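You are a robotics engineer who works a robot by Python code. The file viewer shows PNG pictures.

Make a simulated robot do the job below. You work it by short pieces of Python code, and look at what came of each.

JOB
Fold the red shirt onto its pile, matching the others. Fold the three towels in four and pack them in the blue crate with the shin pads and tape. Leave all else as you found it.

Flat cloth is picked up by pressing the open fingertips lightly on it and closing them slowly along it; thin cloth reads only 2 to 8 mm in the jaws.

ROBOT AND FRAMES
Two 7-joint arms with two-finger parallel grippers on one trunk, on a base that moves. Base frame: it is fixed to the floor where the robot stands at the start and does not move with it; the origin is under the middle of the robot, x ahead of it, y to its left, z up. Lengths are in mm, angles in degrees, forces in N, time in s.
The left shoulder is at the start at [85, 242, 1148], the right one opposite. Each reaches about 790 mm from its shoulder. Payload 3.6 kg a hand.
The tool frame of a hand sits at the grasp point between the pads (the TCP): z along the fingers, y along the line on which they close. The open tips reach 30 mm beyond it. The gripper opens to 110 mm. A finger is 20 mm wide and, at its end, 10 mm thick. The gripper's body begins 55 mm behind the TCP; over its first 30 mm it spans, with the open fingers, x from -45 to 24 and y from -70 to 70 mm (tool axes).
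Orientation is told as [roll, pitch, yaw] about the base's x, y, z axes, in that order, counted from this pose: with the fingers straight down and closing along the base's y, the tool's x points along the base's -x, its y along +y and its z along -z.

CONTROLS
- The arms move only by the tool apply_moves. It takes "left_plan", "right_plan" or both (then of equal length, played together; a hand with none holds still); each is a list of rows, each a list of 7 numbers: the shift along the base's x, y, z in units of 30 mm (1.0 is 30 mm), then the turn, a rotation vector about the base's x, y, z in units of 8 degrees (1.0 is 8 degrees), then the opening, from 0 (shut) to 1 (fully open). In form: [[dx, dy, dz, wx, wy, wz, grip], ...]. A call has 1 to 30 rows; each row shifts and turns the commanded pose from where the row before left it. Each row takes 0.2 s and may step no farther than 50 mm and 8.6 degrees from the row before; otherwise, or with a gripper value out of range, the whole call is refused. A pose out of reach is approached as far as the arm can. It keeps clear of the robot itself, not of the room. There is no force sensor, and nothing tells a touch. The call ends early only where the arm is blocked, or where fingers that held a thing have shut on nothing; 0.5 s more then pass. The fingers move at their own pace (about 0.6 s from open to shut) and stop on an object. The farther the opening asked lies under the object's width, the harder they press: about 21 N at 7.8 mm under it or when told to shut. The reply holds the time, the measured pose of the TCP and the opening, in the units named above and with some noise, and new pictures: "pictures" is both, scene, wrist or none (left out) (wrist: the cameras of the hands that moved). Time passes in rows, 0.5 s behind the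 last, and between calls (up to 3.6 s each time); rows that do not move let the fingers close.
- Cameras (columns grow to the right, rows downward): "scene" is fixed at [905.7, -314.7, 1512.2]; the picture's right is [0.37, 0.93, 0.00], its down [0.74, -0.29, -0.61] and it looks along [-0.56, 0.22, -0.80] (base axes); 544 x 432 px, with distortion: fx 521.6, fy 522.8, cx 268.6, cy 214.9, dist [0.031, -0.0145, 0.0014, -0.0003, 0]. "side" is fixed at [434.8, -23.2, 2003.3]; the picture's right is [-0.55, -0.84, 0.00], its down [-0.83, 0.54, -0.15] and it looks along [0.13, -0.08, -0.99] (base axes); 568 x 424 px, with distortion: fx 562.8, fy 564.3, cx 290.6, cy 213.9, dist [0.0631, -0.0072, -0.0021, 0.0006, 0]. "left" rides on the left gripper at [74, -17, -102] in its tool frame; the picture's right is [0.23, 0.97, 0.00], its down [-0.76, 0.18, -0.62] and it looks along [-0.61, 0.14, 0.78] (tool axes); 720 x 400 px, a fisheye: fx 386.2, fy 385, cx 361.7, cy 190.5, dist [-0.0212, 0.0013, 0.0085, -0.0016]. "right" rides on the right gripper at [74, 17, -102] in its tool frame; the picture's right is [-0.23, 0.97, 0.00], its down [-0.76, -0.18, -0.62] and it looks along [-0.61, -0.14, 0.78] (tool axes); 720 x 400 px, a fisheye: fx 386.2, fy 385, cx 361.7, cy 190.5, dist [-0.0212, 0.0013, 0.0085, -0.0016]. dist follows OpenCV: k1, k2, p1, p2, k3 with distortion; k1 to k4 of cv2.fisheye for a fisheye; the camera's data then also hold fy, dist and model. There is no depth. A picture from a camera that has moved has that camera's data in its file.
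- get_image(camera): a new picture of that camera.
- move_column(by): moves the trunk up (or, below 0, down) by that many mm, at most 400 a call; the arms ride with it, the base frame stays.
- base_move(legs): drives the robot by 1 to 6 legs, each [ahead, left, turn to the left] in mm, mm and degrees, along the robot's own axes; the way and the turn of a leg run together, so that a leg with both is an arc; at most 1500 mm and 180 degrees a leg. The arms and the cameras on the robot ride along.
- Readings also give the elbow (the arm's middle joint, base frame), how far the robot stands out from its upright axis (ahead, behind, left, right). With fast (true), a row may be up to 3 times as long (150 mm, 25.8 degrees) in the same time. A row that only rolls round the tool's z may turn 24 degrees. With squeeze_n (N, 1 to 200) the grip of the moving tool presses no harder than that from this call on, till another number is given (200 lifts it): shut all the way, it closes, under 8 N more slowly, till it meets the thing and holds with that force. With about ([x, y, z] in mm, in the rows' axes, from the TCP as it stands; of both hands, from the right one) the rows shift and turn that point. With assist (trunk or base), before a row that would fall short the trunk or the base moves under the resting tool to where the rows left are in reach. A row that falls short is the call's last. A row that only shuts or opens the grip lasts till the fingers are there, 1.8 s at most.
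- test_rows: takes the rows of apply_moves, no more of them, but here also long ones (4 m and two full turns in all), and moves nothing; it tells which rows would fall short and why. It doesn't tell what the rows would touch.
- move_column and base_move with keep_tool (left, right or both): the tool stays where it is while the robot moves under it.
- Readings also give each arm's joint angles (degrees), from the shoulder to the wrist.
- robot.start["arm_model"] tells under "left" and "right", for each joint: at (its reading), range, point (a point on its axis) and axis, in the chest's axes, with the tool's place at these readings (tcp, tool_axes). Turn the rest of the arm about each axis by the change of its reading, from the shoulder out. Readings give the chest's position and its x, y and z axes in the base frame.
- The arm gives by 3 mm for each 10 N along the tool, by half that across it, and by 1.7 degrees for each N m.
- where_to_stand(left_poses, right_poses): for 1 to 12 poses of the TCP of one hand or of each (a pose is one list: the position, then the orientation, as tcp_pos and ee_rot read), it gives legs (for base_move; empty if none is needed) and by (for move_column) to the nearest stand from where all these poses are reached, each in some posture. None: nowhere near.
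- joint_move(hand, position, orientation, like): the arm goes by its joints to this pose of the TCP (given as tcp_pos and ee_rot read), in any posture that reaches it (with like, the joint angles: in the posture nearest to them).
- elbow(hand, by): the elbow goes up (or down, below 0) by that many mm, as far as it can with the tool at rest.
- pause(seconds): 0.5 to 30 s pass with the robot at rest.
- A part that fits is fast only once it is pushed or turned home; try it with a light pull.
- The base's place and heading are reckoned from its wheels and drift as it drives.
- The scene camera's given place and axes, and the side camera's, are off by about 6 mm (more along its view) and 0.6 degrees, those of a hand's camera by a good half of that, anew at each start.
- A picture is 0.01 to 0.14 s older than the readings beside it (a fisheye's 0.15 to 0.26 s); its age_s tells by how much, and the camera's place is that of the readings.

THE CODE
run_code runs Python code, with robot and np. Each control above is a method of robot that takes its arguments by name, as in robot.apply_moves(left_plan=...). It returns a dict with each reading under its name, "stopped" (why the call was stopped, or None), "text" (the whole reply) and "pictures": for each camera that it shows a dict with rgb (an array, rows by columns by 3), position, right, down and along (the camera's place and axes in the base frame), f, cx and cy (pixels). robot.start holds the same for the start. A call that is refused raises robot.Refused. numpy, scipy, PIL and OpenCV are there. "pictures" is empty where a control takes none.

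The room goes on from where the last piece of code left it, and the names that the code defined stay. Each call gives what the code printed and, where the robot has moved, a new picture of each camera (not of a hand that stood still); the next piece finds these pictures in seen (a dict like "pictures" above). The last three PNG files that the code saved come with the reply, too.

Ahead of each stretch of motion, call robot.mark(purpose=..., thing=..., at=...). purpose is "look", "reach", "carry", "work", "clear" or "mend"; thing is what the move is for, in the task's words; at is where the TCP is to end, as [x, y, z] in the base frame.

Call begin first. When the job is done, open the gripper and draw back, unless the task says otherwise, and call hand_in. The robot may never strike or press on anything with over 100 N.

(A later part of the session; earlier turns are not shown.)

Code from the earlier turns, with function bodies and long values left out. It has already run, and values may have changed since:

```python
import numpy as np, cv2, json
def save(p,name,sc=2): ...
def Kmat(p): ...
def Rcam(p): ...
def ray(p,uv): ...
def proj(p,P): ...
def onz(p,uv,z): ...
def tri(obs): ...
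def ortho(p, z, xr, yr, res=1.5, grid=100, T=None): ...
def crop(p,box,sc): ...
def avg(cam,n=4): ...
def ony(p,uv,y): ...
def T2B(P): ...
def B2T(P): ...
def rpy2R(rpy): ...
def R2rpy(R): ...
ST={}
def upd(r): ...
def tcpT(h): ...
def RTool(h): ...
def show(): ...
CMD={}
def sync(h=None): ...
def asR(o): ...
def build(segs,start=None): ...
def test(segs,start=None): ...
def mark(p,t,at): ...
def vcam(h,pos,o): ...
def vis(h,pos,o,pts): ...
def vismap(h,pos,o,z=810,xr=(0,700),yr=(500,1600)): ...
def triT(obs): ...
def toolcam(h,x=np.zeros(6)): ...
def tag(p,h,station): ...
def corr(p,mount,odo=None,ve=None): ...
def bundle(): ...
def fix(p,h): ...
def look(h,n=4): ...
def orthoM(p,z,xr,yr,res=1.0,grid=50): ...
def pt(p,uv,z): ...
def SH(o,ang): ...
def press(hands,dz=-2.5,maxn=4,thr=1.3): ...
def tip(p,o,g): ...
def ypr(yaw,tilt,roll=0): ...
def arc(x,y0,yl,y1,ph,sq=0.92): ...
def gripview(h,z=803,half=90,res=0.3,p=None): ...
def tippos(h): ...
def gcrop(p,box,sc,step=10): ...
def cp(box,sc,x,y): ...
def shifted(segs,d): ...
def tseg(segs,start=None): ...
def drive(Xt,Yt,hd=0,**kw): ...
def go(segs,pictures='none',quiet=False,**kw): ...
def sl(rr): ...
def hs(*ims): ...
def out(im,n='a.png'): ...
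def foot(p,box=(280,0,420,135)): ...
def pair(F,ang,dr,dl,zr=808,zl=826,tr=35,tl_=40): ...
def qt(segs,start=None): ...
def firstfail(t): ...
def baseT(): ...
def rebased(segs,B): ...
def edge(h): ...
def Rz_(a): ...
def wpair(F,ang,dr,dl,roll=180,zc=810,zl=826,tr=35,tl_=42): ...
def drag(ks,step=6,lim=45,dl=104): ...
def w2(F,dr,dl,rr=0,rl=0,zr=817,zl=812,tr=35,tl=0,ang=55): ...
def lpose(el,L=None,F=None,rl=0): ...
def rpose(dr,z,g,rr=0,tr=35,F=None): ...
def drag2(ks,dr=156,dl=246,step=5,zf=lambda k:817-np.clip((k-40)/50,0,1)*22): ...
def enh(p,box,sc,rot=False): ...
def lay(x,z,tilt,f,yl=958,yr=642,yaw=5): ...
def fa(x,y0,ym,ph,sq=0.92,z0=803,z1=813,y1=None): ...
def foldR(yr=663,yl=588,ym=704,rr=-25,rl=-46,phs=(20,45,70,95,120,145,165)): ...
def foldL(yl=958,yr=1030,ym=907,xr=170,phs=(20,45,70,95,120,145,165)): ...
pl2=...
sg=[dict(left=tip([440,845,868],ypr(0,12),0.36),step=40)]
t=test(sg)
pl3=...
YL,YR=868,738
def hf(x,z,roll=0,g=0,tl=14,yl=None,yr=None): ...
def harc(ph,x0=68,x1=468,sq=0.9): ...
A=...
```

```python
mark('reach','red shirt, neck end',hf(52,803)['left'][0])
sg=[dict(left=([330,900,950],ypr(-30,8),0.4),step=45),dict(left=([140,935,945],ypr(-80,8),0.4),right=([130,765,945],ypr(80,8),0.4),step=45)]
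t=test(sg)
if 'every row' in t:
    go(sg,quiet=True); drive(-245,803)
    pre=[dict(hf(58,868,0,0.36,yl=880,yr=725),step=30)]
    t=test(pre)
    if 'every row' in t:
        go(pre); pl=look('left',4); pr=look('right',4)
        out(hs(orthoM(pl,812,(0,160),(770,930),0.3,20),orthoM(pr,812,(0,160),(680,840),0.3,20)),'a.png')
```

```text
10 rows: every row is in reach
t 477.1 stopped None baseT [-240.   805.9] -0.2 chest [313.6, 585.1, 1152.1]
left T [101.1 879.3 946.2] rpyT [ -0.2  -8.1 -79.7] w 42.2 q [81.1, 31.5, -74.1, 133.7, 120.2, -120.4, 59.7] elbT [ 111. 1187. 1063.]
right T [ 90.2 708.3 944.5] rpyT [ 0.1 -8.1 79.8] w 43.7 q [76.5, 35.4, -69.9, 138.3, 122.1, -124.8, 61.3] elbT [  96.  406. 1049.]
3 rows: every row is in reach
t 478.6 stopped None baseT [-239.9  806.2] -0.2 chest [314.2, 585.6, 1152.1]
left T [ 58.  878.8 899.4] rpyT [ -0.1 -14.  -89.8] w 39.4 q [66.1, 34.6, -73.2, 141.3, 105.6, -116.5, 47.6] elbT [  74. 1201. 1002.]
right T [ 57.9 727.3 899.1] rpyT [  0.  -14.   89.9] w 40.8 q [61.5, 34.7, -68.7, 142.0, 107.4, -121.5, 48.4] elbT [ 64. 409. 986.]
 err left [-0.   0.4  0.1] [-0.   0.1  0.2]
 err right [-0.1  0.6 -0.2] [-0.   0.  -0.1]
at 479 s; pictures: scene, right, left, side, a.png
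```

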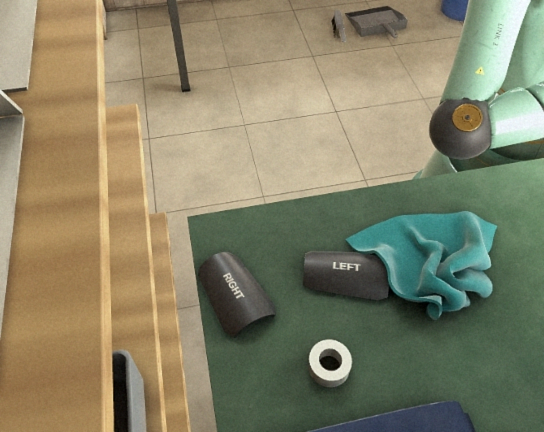

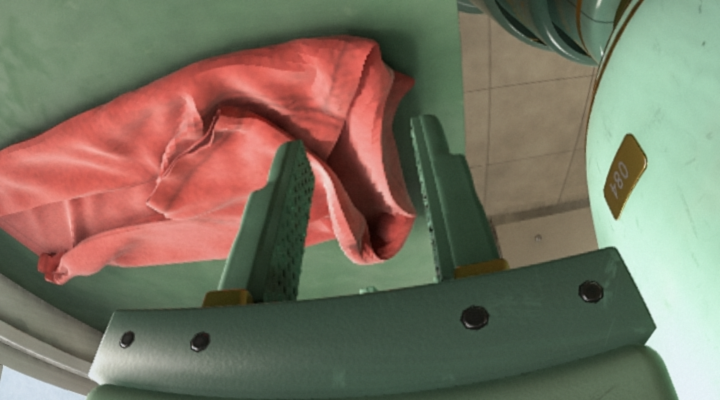

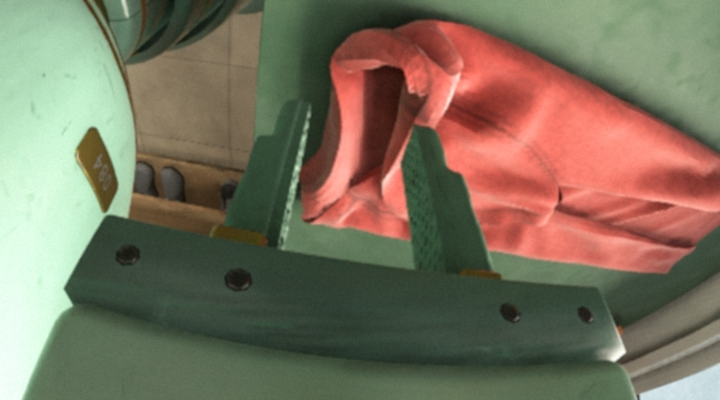

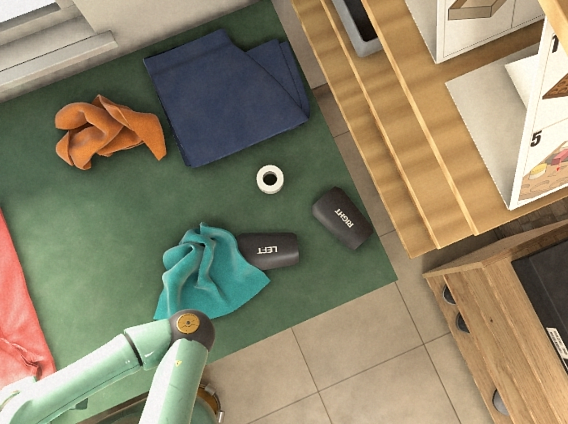

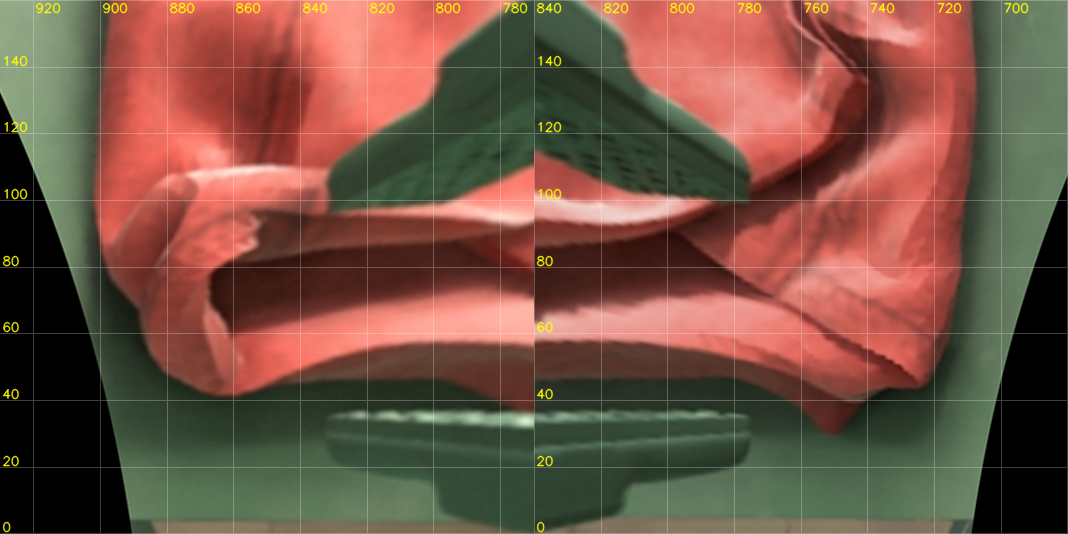

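```python
YL,YR=863,733
sg=[dict(hf(52,835,0,44/110),step=20),dict(hf(51,802.5,0,44/110),step=12),dict(hf(58,802.5),n=6),dict(left=(None,None,0),right=(None,None,0))]
up=[dict(hf(*harc(ph,58,466)),step=30) for ph in (8,22,40,60,80)]
print(qt(sg+up)[:300])
t=test(sg)
if 'every row' in t:
    mark('reach','red shirt, neck end',sg[1]['left'][0]); go(sg)
```

```text
every row is in reach
12 rows: every row is in reach
t 481.2 stopped None baseT [-240.   806.1] -0.2 chest [313.2, 585.8, 1152.1]
left T [ 57.2 862.2 835.6] rpyT [ -0.2 -13.9 -89.7] w 7.7 q [54.4, 31.9, -75.3, 134.5, 90.8, -113.9, 39.6] elbT [  43. 1188.  953.]
right T [ 56.3 735.4 834.5] rpyT [ -0.3 -14.1  90.1] w 7.7 q [48.1, 33.7, -69.2, 136.4, 91.0, -118.2, 37.3] elbT [ 21. 414. 938.]
 err left [-0.8  0.8  1.8] [0.1 0.2 0.3]
 err right [-1.7  0.8  0.7] [ 0.1 -0.3  0. ]
at 481 s; pictures: scene, right, left, side
```

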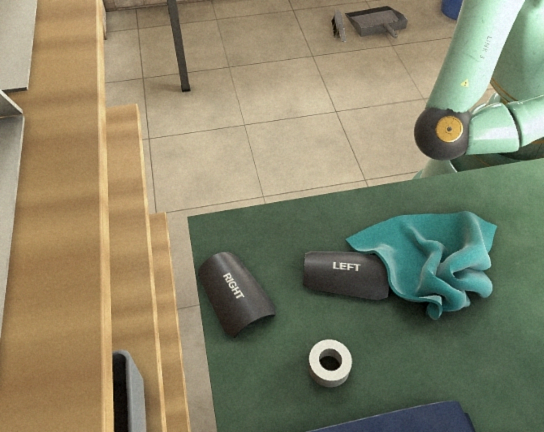

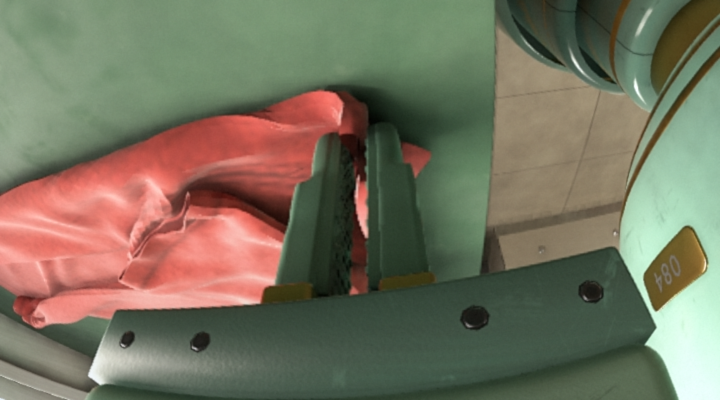

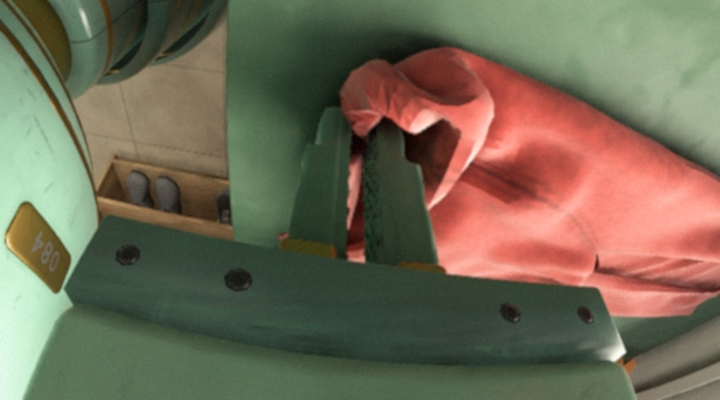

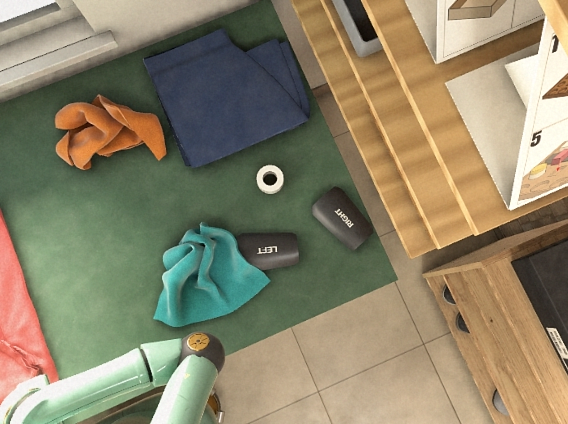

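```python
mark('work','red shirt, fold in half',hf(466,830)['left'][0])
go(up[:2],quiet=True); e=max(np.linalg.norm(tcpT(h)-CMD[h][0]) for h in ('left','right')); print('lag',e)
if e<3.5:
    go(up[2:],quiet=True)
    drive(-188,805)
    dn=[dict(hf(*harc(ph,58,466),roll=r),step=30) for ph,r in ((112,0),(130,0),(148,3),(162,7))]
    t=test(dn)
    if 'every row' in t:
        go(dn); pl=look('left',3); pr=look('right',3); ps=look('side',3)
        out(hs(orthoM(pl,815,(200,560),(680,940),0.6,20),orthoM(pr,815,(200,560),(680,940),0.6,20),orthoM(ps,815,(200,560),(640,820),0.6,20)),'a.png')
```

```text
lag 0.9661110337259495
t 487.2 stopped None baseT [-189.1  808.6] -0.2 chest [364.8, 575.8, 1152.5]
left T [ 279.3  860.1 1025.9] rpyT [  0.1 -14.  -90. ] w 3.4 q [87.7, 25.2, -62.8, 105.0, 130.8, -124.5, 30.3] elbT [ 185. 1156. 1097.]
right T [ 278.3  734.2 1026.2] rpyT [ -0.2 -14.2  89.8] w 3.4 q [84.5, 26.4, -58.5, 106.6, 132.6, -129.6, 32.5] elbT [ 180.  447. 1084.]
10 rows: every row is in reach
t 489.9 stopped None baseT [-189.3  808.6] -0.2 chest [365.2, 575.6, 1152.3]
left T [452.6 860.9 913.8] rpyT [  6.8 -14.1 -90.2] w 3.4 q [78.5, 7.7, -53.9, 57.7, 94.6, -108.3, -15.5] elbT [ 193. 1065. 1048.]
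right T [452.8 734.2 913.5] rpyT [ -6.8 -14.   90. ] w 3.4 q [75.2, 7.5, -46.5, 59.3, 91.1, -113.5, -15.4] elbT [ 188.  543. 1034.]
 err left [ 0.3 -0.3  0.4] [-0.1  0.2 -0.2]
 err right [ 0.5 -0.5  0.1] [0.  0.2 0. ]
at 490 s; pictures: scene, right, left, side, a.png
```

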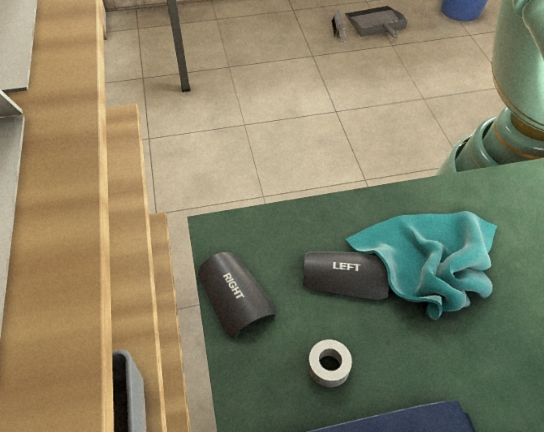

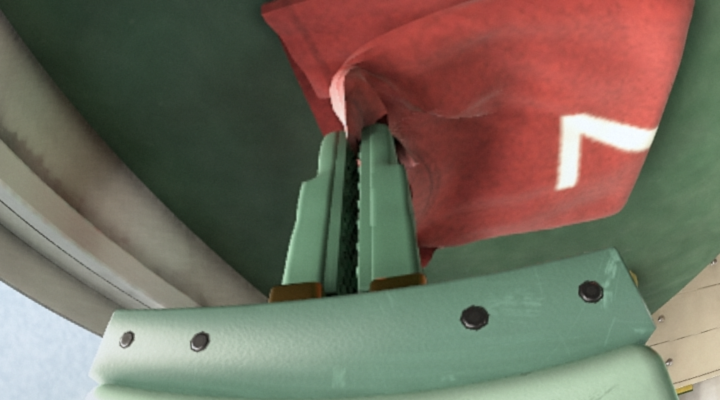

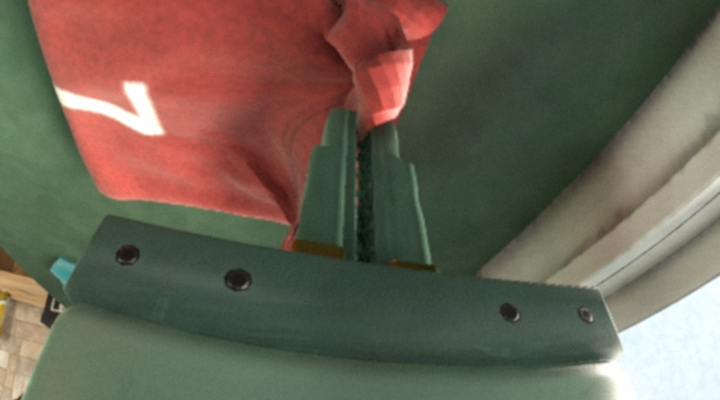

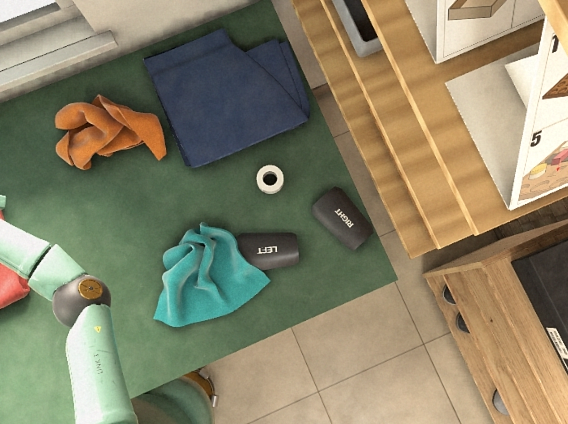

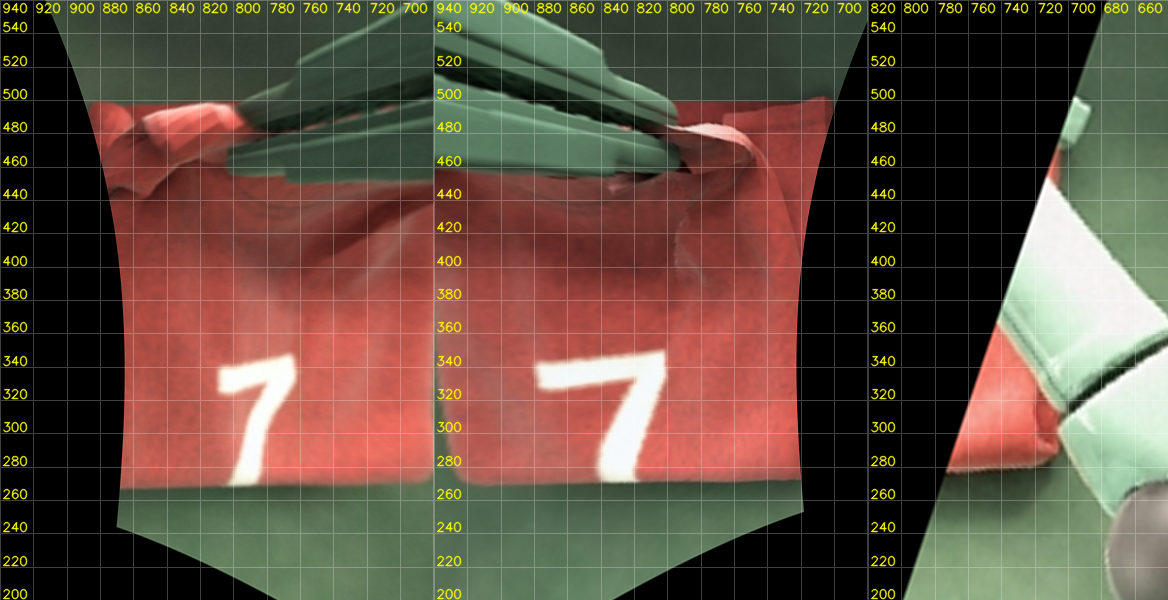

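```python
sg=[dict(hf(455,855,9),step=15),dict(hf(452,832,10),step=12),dict(hf(458,833,10,20/110),n=3),dict(hf(492,834,16,20/110),step=12),dict(hf(490,880,16,0.3),step=25),
    dict(left=([370,930,985],ypr(-55,0),0.8),right=([370,670,985],ypr(55,0),0.8),step=42)]
t=test(sg)
if 'every row' in t:
    go(sg[:4],quiet=True); mark('clear','red shirt',sg[-1]['left'][0]); go(sg[4:]); pl=look('left',4); pr=look('right',4)
    out(hs(orthoM(pl,825,(220,560),(670,940),0.5,20),orthoM(pr,825,(220,560),(670,940),0.5,20)),'a.png')
```

```text
17 rows: every row is in reach
t 494.4 stopped None baseT [-189.3  808.6] -0.2 chest [365.3, 575.7, 1152.3]
left T [370.3 930.3 984.8] rpyT [  0.2  -0.2 -55.2] w 88.1 q [89.4, 23.5, -68.2, 83.3, 126.9, -133.7, 50.3] elbT [ 190. 1147. 1103.]
right T [370.8 669.8 984.9] rpyT [-0.3 -0.1 55. ] w 87.8 q [86.1, 23.5, -62.9, 84.0, 127.7, -140.2, 53.6] elbT [ 187.  462. 1089.]
 err left [ 0.3  0.3 -0.2] [-0.  -0.3 -0.2]
 err right [ 0.8 -0.2 -0.1] [-0.1 -0.3 -0. ]
at 494 s; pictures: scene, right, left, side, a.png
```

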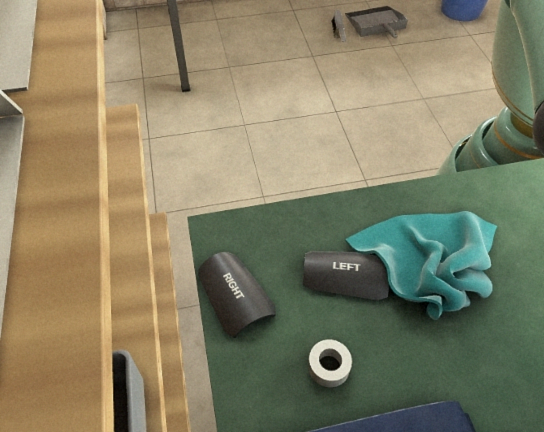

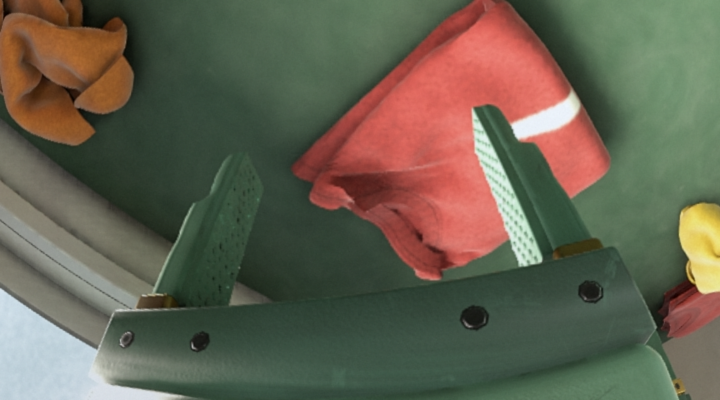

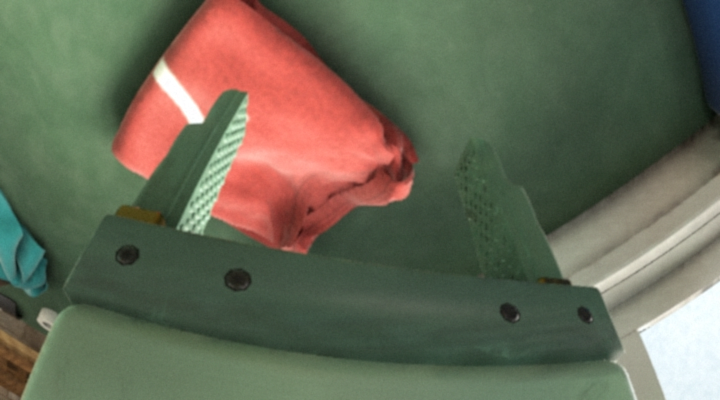

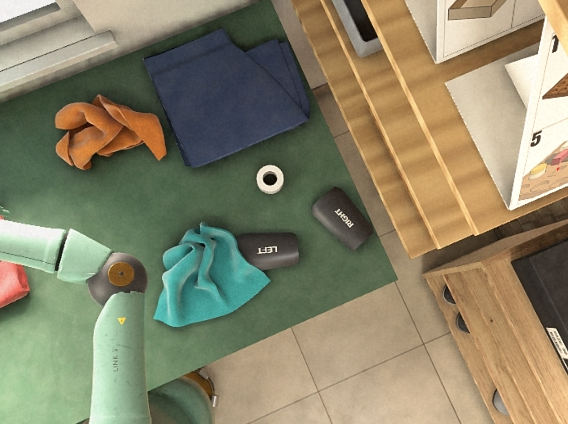

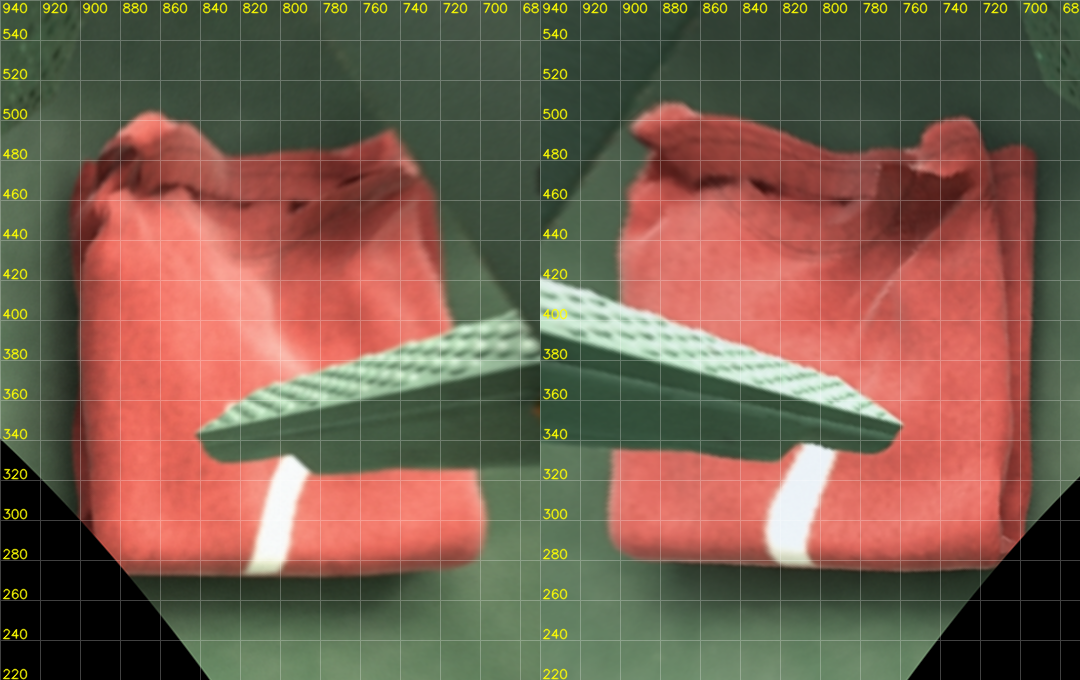

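```python
for nm,a,b in [('7 at crease',(159,64),(576,100)),('corner L',(412,185),(428,277)),('corner R',(288,245),(316,198))]: print(nm,triT([(pl,a),(pr,b)]))
sg=[dict(left=([200,1160,1010],ypr(10,-8),0.9),right=([250,760,990],ypr(60,0),0.8),step=45)]
t=test(sg)
if 'every row' in t:
    mark('reach','yellow towel',[215,1100,835]); go(sg)
    pl=look('left',4); pr=look('right',4)
    out(orthoM(pl,812,(60,420),(1040,1560),0.5,20),'a.png')
```

```text
7 at crease (array([277.2, 813.2, 827.5]), [2.4, 2.4])
corner L (array([497.9, 878.7, 827.3]), [2.0, 2.0])
corner R (array([489.2, 729.5, 818.5]), [8.8, 8.8])
8 rows: every row is in reach
t 496.4 stopped None baseT [-189.3  808.6] -0.2 chest [365.2, 575.7, 1152.6]
left T [ 200.5 1160.2 1010.1] rpyT [-0.3  7.9  9.9] w 99.1 q [101.7, 75.9, -81.8, 119.4, 147.6, -128.4, 101.0] elbT [   0. 1342. 1156.]
right T [250.6 760.7 989.8] rpyT [-0.1  0.1 59.9] w 87.8 q [90.8, 19.4, -73.4, 106.4, 134.1, -133.5, 74.5] elbT [ 197.  486. 1107.]
 err left [0.5 0.2 0.1] [-0.3 -0.1 -0.1]
 err right [ 0.6  0.7 -0.2] [-0.1 -0.  -0.1]
at 496 s; pictures: scene, right, left, side, a.png
```

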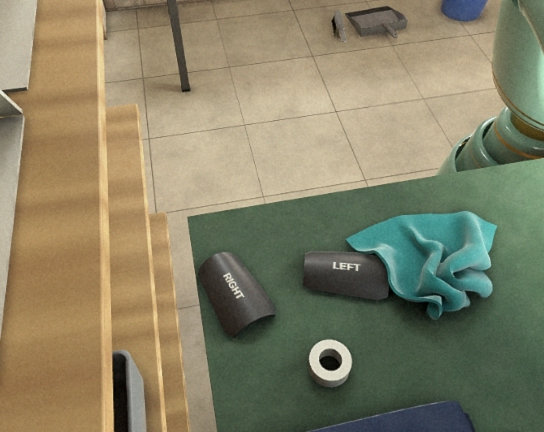

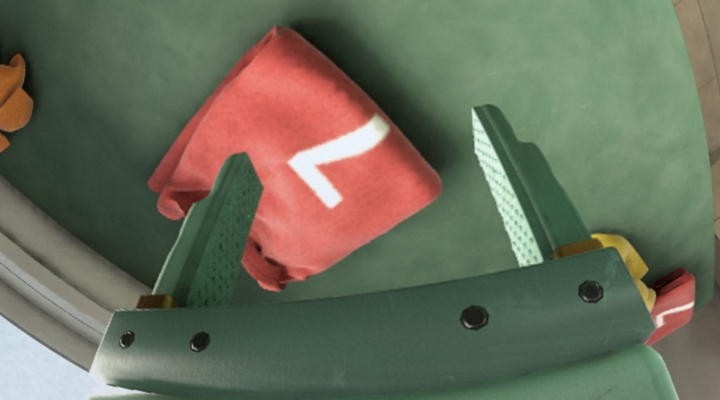

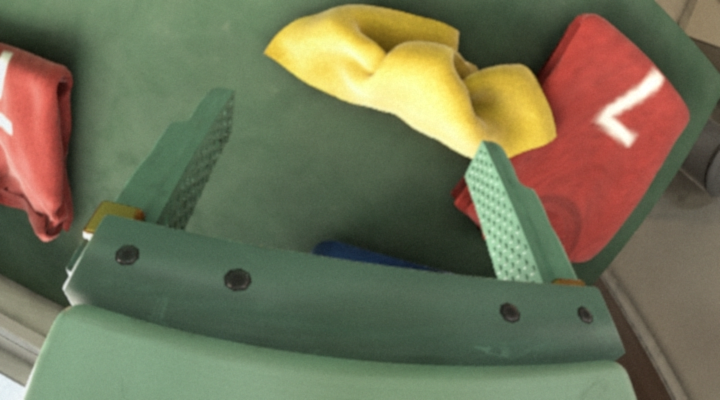

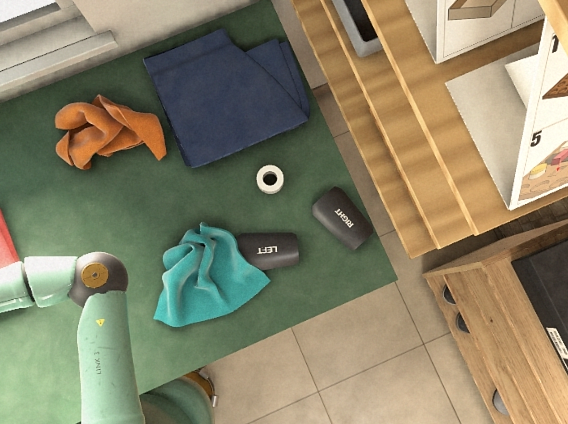

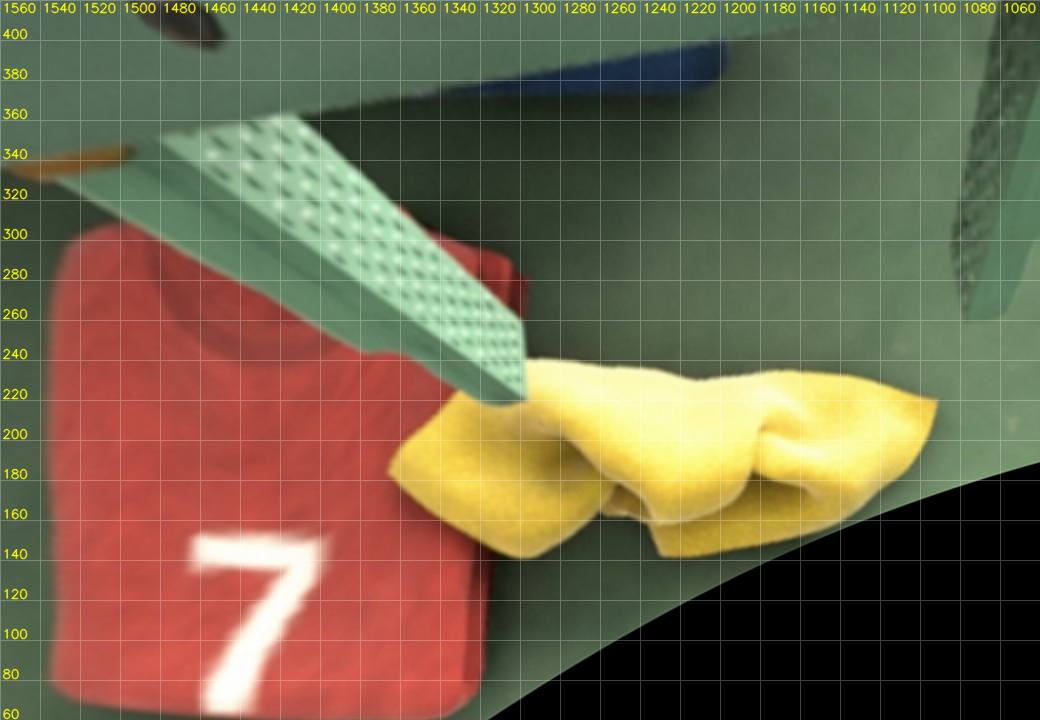

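```python
pl0=pl
R=ypr(-70,0)
sg=[dict(left=tip([212,1125,910],ypr(-35,0),0.6),step=40),dict(left=tip([213,1108,850],R,50/110),step=30)]
t=test(sg)
if 'every row' in t:
    go(sg); pl=look('left',4)
    out(hs(gcrop(pl,(240,0,500,230),2.5,20),orthoM(pl,806,(140,280),(1060,1200),0.25,20)),'a.png')
```

```text
11 rows: every row is in reach
t 499.0 stopped None baseT [-189.3  808.6] -0.2 chest [365.2, 575.9, 1152.6]
left T [ 213.9 1108.9  879.1] rpyT [ -0.1   0.1 -70.1] w 49.9 q [73.3, 68.5, -74.9, 124.1, 109.5, -105.3, 17.8] elbT [  24. 1327. 1092.]
right T [250.8 760.8 989.9] rpyT [ 0.   0.1 59.9] w 87.8 q [90.7, 19.4, -73.3, 106.4, 134.2, -133.5, 74.4] elbT [ 197.  486. 1107.]
 err left [ 0.9  0.9 -0.9] [ 0.1  0.1 -0.1]
at 499 s; pictures: scene, left, side, a.png
```

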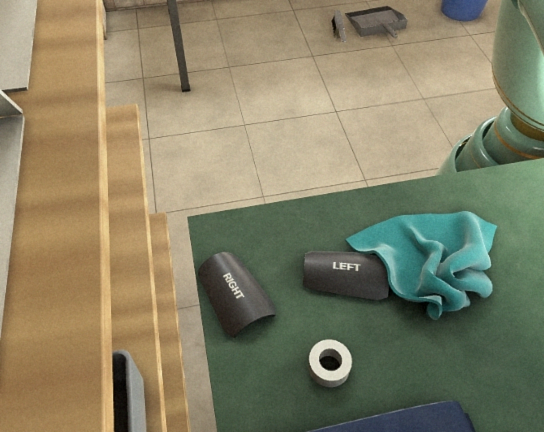

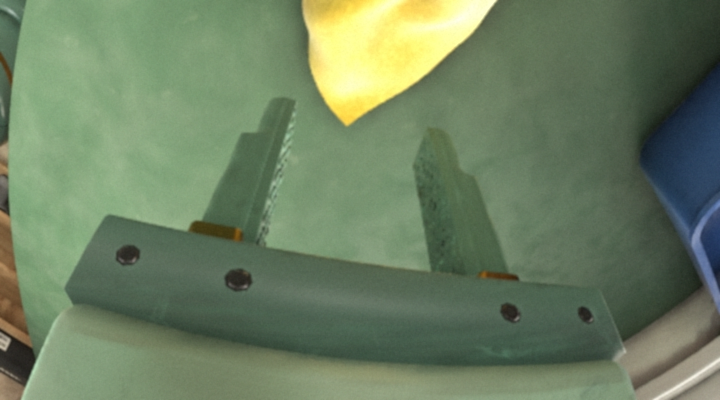

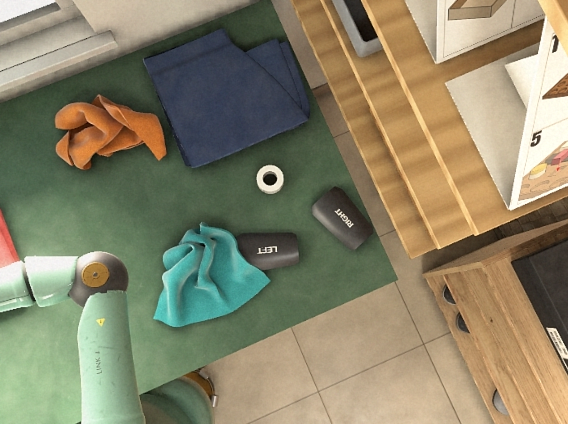

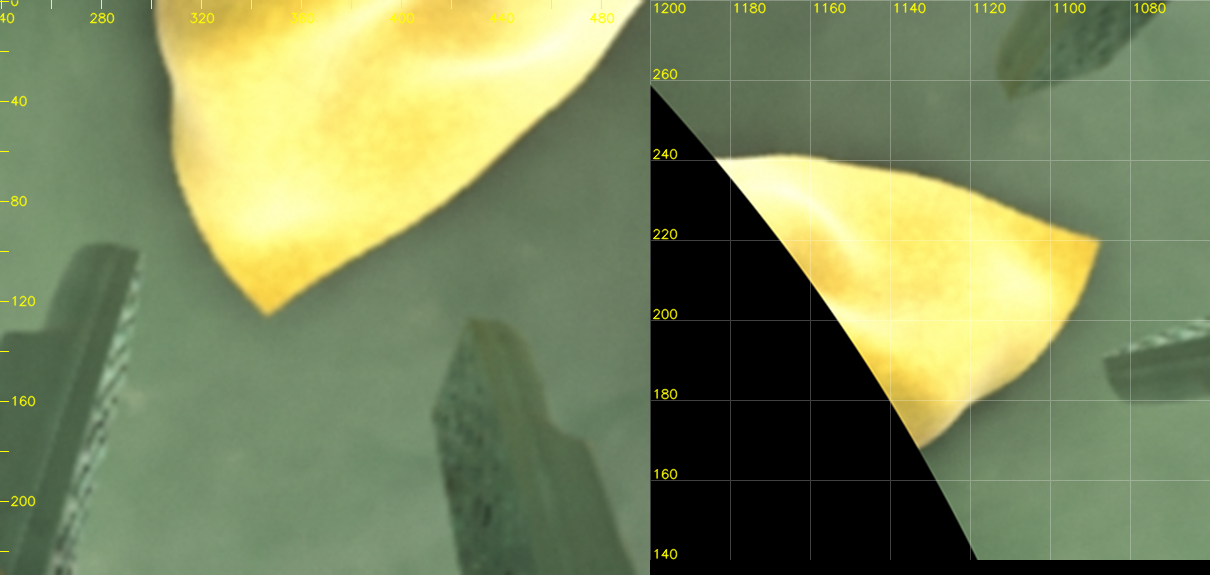

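```python
R=ypr(-66,0); P=[212,1105]
sg=[dict(left=tip([*P,816],R,58/110),step=18),dict(left=tip([*P,801.3],R,58/110),step=8),dict(left=tip([*P,801.3],R,0),n=6),dict(left=(None,None,0))]
go(sg)
lift=[dict(left=tip([213,1108,835],R,0),step=17),dict(left=tip([240,1140,960],ypr(-55,10),0),step=35),dict(left=tip([300,1130,1120],ypr(-30,35),0),right=([250,740,1000],ypr(70,35),0.9),step=40),dict(left=tip([420,1060,1240],ypr(-10,55),0),right=([290,740,1020],ypr(72,52),0.9),step=40)]
t=test(lift)
if ST['left_gripper_width']>1.5 and 'every row' in t:
    mark('carry','yellow towel',lift[-1]['left'][0]); go(lift[:1],quiet=True); e=np.linalg.norm(tcpT('left')-CMD['left'][0]); print('lag',e,ST['left_gripper_width'])
    if e<3.5:
        go(lift[1:]); pr=look('right',3); out(pr['rgb'][::-1,::-1],'a.png')
```

```text
t 502.9 stopped None baseT [-189.3  808.6] -0.2 chest [364.9, 575.7, 1152.6]
left T [ 213.2 1105.9  832.1] rpyT [  0.1   0.  -66.2] w 5.0 q [67.1, 66.5, -76.5, 121.2, 100.0, -98.5, 18.5] elbT [  25. 1321. 1072.]
right T [250.7 760.5 989.9] rpyT [ 0.   0.1 59.9] w 87.8 q [90.7, 19.4, -73.3, 106.4, 134.2, -133.5, 74.4] elbT [ 196.  486. 1107.]
 err left [1.2 0.9 0.8] [ 0.  -0.1 -0.2]
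16 rows: every row is in reach
lag 0.8970726953576057 5.0
t 507.0 stopped None baseT [-189.3  808.6] -0.2 chest [364.9, 576.3, 1152.8]
left T [ 402.1 1064.5 1265.6] rpyT [ -0.2 -54.9  -9.8] w 4.8 q [108.6, 50.2, -56.8, 102.6, 100.1, -103.0, 69.9] elbT [ 109. 1271. 1196.]
right T [ 291.   741.1 1020.5] rpyT [  0.  -52.1  72. ] w 99.8 q [47.2, 20.5, -21.9, 120.2, 103.2, -110.2, 20.7] elbT [ 95. 464. 929.]
 err left [0.9 1.2 0.6] [-0.1  0.1  0. ]
 err right [1.  1.1 0.5] [ 0.1 -0.   0. ]
at 507 s; pictures: scene, right, left, side, a.png
```

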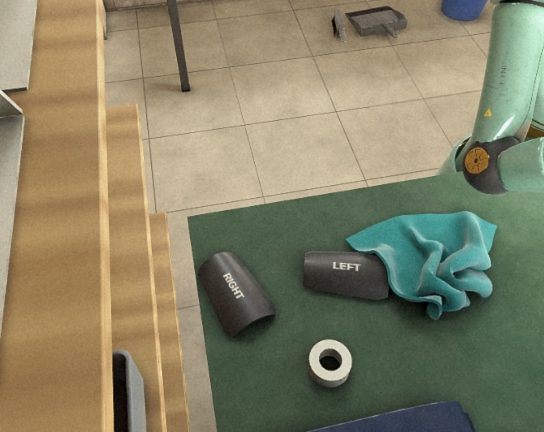

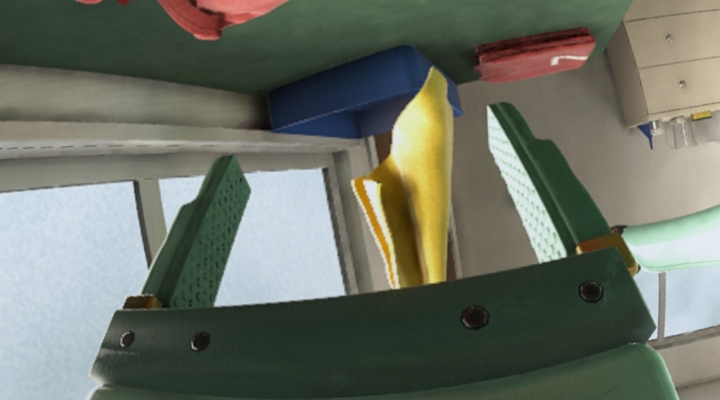

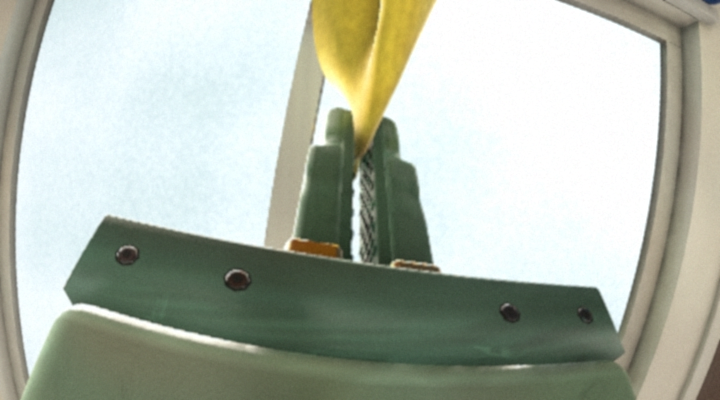

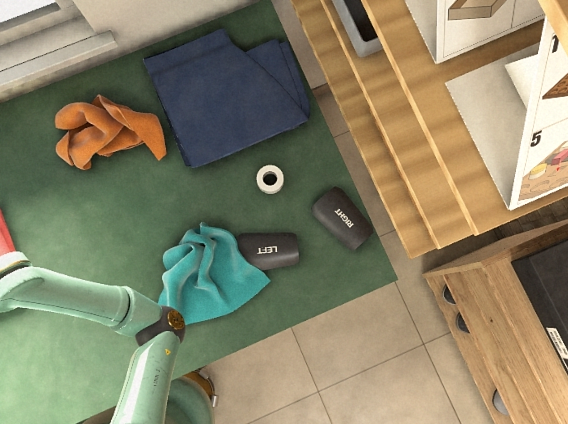

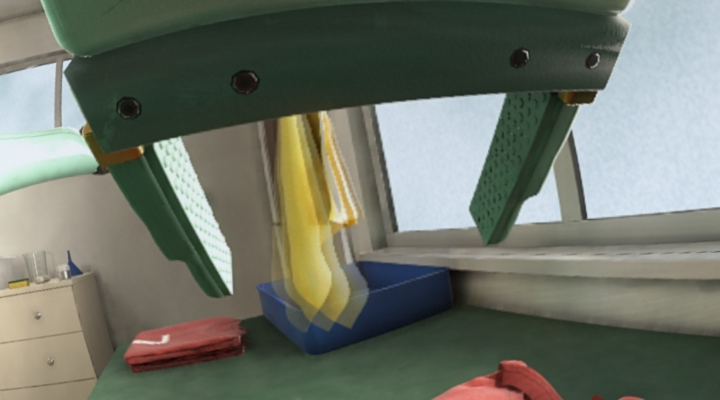

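```python
pr=look('right',1)
for z in (1100,1000,950,900,870,850,830): print(z,proj(pr,T2B([425,1060,z])).round(0))
im=pr['rgb'].astype(int); m=(im[...,0]>120)&(im[...,1]>95)&(im[...,2]<im[...,1]*0.55); m[:,:330]=0; m[:,480:]=0; m[280:]=0
ys,xs=np.nonzero(m); print('low',ys.min(),xs[ys==ys.min()].mean())
```

```text
1100 [[388. 255.]]
1000 [[374. 175.]]
950 [[367. 135.]]
900 [[360.  96.]]
870 [[356.  74.]]
850 [[354.  60.]]
830 [[351.  46.]]
low 69 411.0
at 511 s; pictures: none, as the robot has not moved
```

```python
sg=[dict(left=tip([535,1060,1195],ypr(-5,52),0),right=([250,700,990],ypr(80,20),0.6),step=30),dict(left=tip([480,1060,1130],ypr(-5,45),0),right=([260,690,950],ypr(88,14),0.5),step=30),dict(left=tip([300,1060,970],ypr(-5,20),0),step=35),dict(left=tip([165,1060,845],ypr(-5,0),0),step=35),dict(left=tip([135,1060,808],ypr(-5,-5),0),step=22),
    dict(left=tip([134,1060,808],ypr(-5,-5),0.3),n=2),dict(left=tip([140,1060,870],ypr(-10,-5),0.4),step=32),dict(left=([240,960,950],ypr(-70,10),0.5),step=42)]
t=test(sg)
if 'every row' in t:
    mark('carry','yellow towel',sg[4]['left'][0]); go(sg[:6],quiet=True); mark('clear','yellow towel',sg[-1]['left'][0]); go(sg[6:])
```

```text
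36 rows: every row is in reach
t 523.1 stopped None baseT [-189.3  808.6] -0.2 chest [365.1, 575.8, 1152.6]
left T [240.7 959.9 949.3] rpyT [  0.   -9.6 -70.2] w 55.2 q [81.9, 46.4, -70.8, 123.0, 118.3, -112.1, 40.0] elbT [ 122. 1254. 1084.]
right T [261.3 690.5 950.2] rpyT [ -0.1 -14.   88.1] w 55.0 q [65.2, 31.7, -49.3, 115.1, 123.5, -133.8, 30.5] elbT [ 134.  418. 1005.]
 err left [ 0.7 -0.1 -0.7] [ 0.4  0.1 -0.2]
at 523 s; pictures: scene, right, left, side
```

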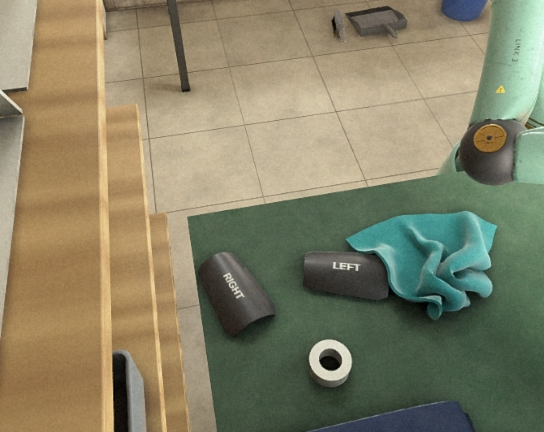

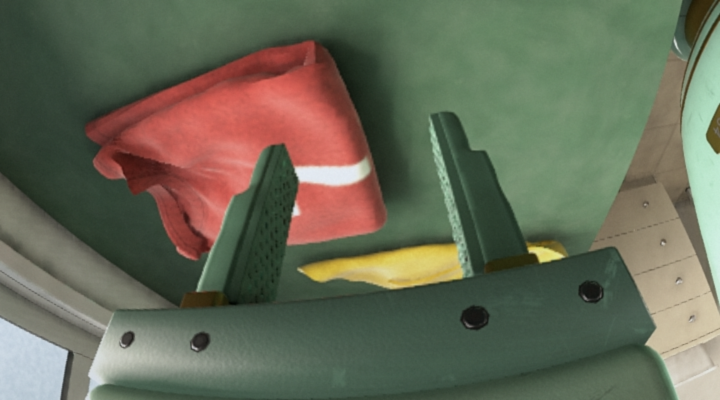

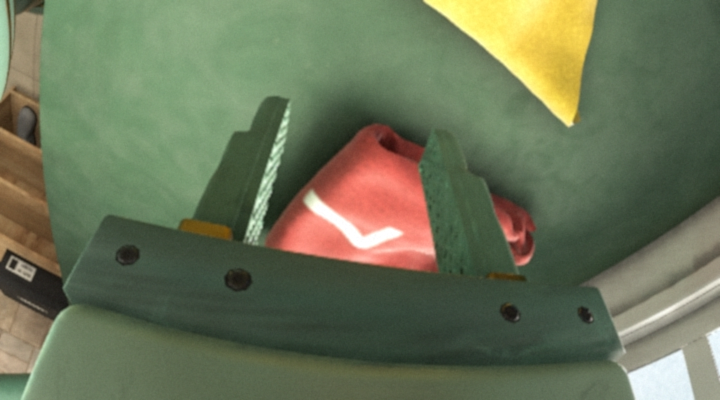

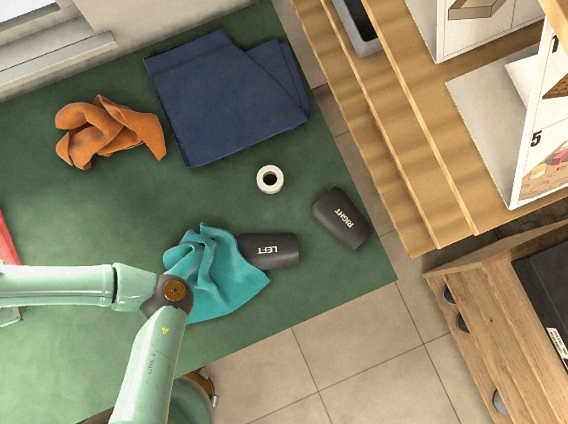

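```python
YL,YR=886,719
def scoop(xu,w,rho=25,zl=801.5,tl=12,g=None,yl=None,yr=None):
    r_=np.radians(rho); cx=xu-w/2*np.cos(r_); cz=zl+(w/2+10)*np.sin(r_)
    return hf(cx,cz,rho,w/110 if g is None else g,tl,yl,yr)
pre=[dict(scoop(300,56,zl=850),step=35)]
t=test(pre)
print(qt(pre+[scoop(314,54),scoop(314,10)]))
if 'every row' in t:
    mark('reach','folded red shirt',scoop(314,54)['left'][0]); go(pre); pl=look('left',4); pr=look('right',4)
    out(hs(orthoM(pl,822,(230,390),(780,940),0.3,20),orthoM(pr,822,(230,390),(670,830),0.3,20)),'a.png')
```

```text
4 rows: every row is in reach
every row is in reach
t 524.3 stopped None baseT [-189.3  808.6] -0.2 chest [364.7, 575.9, 1152.8]
left T [261.7 884.7 894. ] rpyT [ 25.1 -12.1 -90. ] w 55.2 q [68.6, 34.8, -74.2, 126.4, 77.0, -107.1, 30.0] elbT [ 131. 1202. 1013.]
right T [262.4 721.5 894.9] rpyT [-25.1 -12.1  90.1] w 55.0 q [45.4, 24.3, -48.4, 126.7, 77.3, -129.1, 22.3] elbT [ 81. 455. 920.]
 err left [-0.2  0.7 -0.3] [-0.1 -0.1  0. ]
 err right [0.4 0.4 0.6] [ 0.1 -0.1  0.1]
at 524 s; pictures: scene, right, left, side, a.png
```

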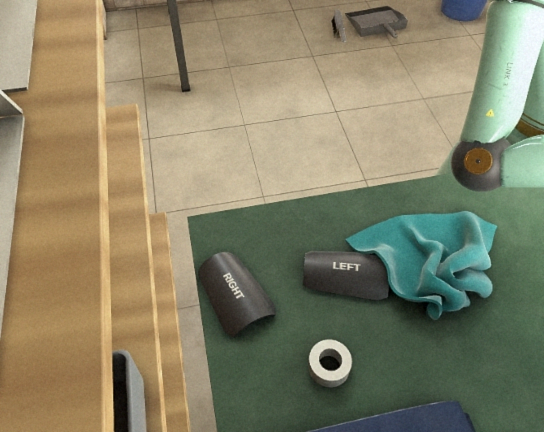

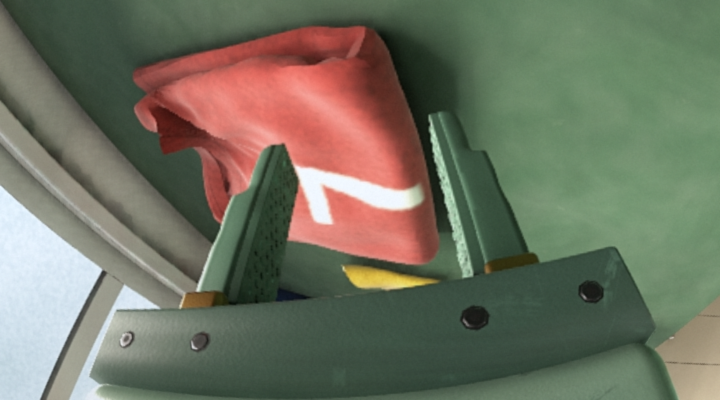

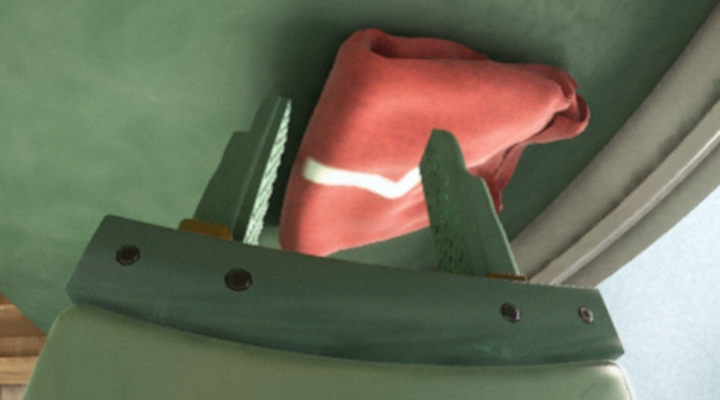

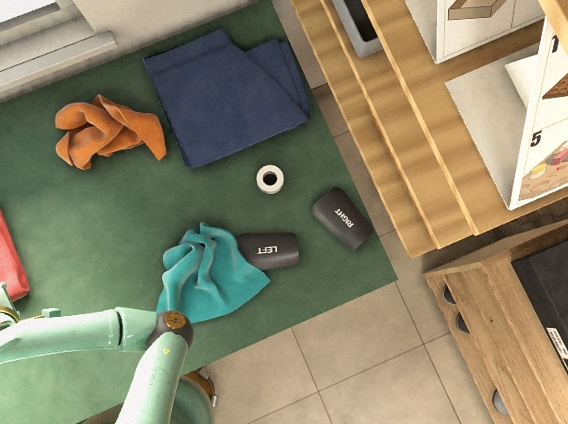

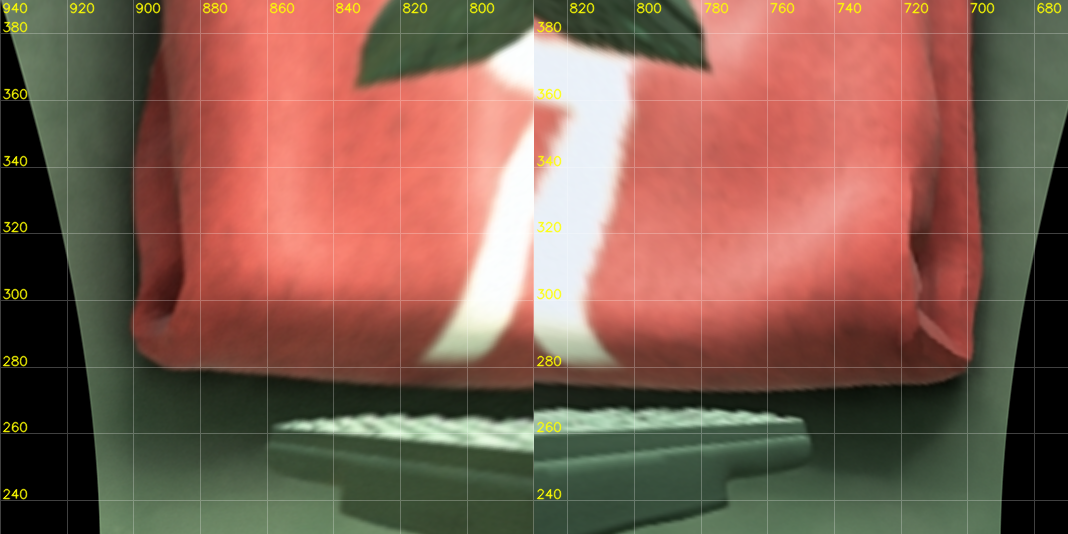

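```python
sg=[dict(scoop(314,56,zl=820),step=18),dict(scoop(316,56),step=10),dict(scoop(317,14),n=6),dict(scoop(317,10,g=0),n=2),dict(left=(None,None,0),right=(None,None,0))]
t=test(sg)
if 'every row' in t: go(sg)
```

```text
13 rows: every row is in reach
t 527.0 stopped None baseT [-189.3  808.6] -0.2 chest [364.3, 575.8, 1152.7]
left T [299.1 883.6 836.5] rpyT [ 25.1 -11.9 -90.1] w 8.2 q [63.2, 32.7, -74.8, 114.1, 66.1, -94.7, 17.3] elbT [ 122. 1192.  988.]
right T [300.1 721.5 838.1] rpyT [-25.1 -11.9  90.2] w 7.7 q [42.4, 23.5, -49.1, 114.4, 63.0, -111.0, 5.5] elbT [ 69. 459. 910.]
 err left [-0.7 -0.3  0.4] [ 0.1 -0.1 -0.1]
 err right [0.3 0.5 2. ] [-0.1 -0.1  0.2]
at 527 s; pictures: scene, right, left, side
```

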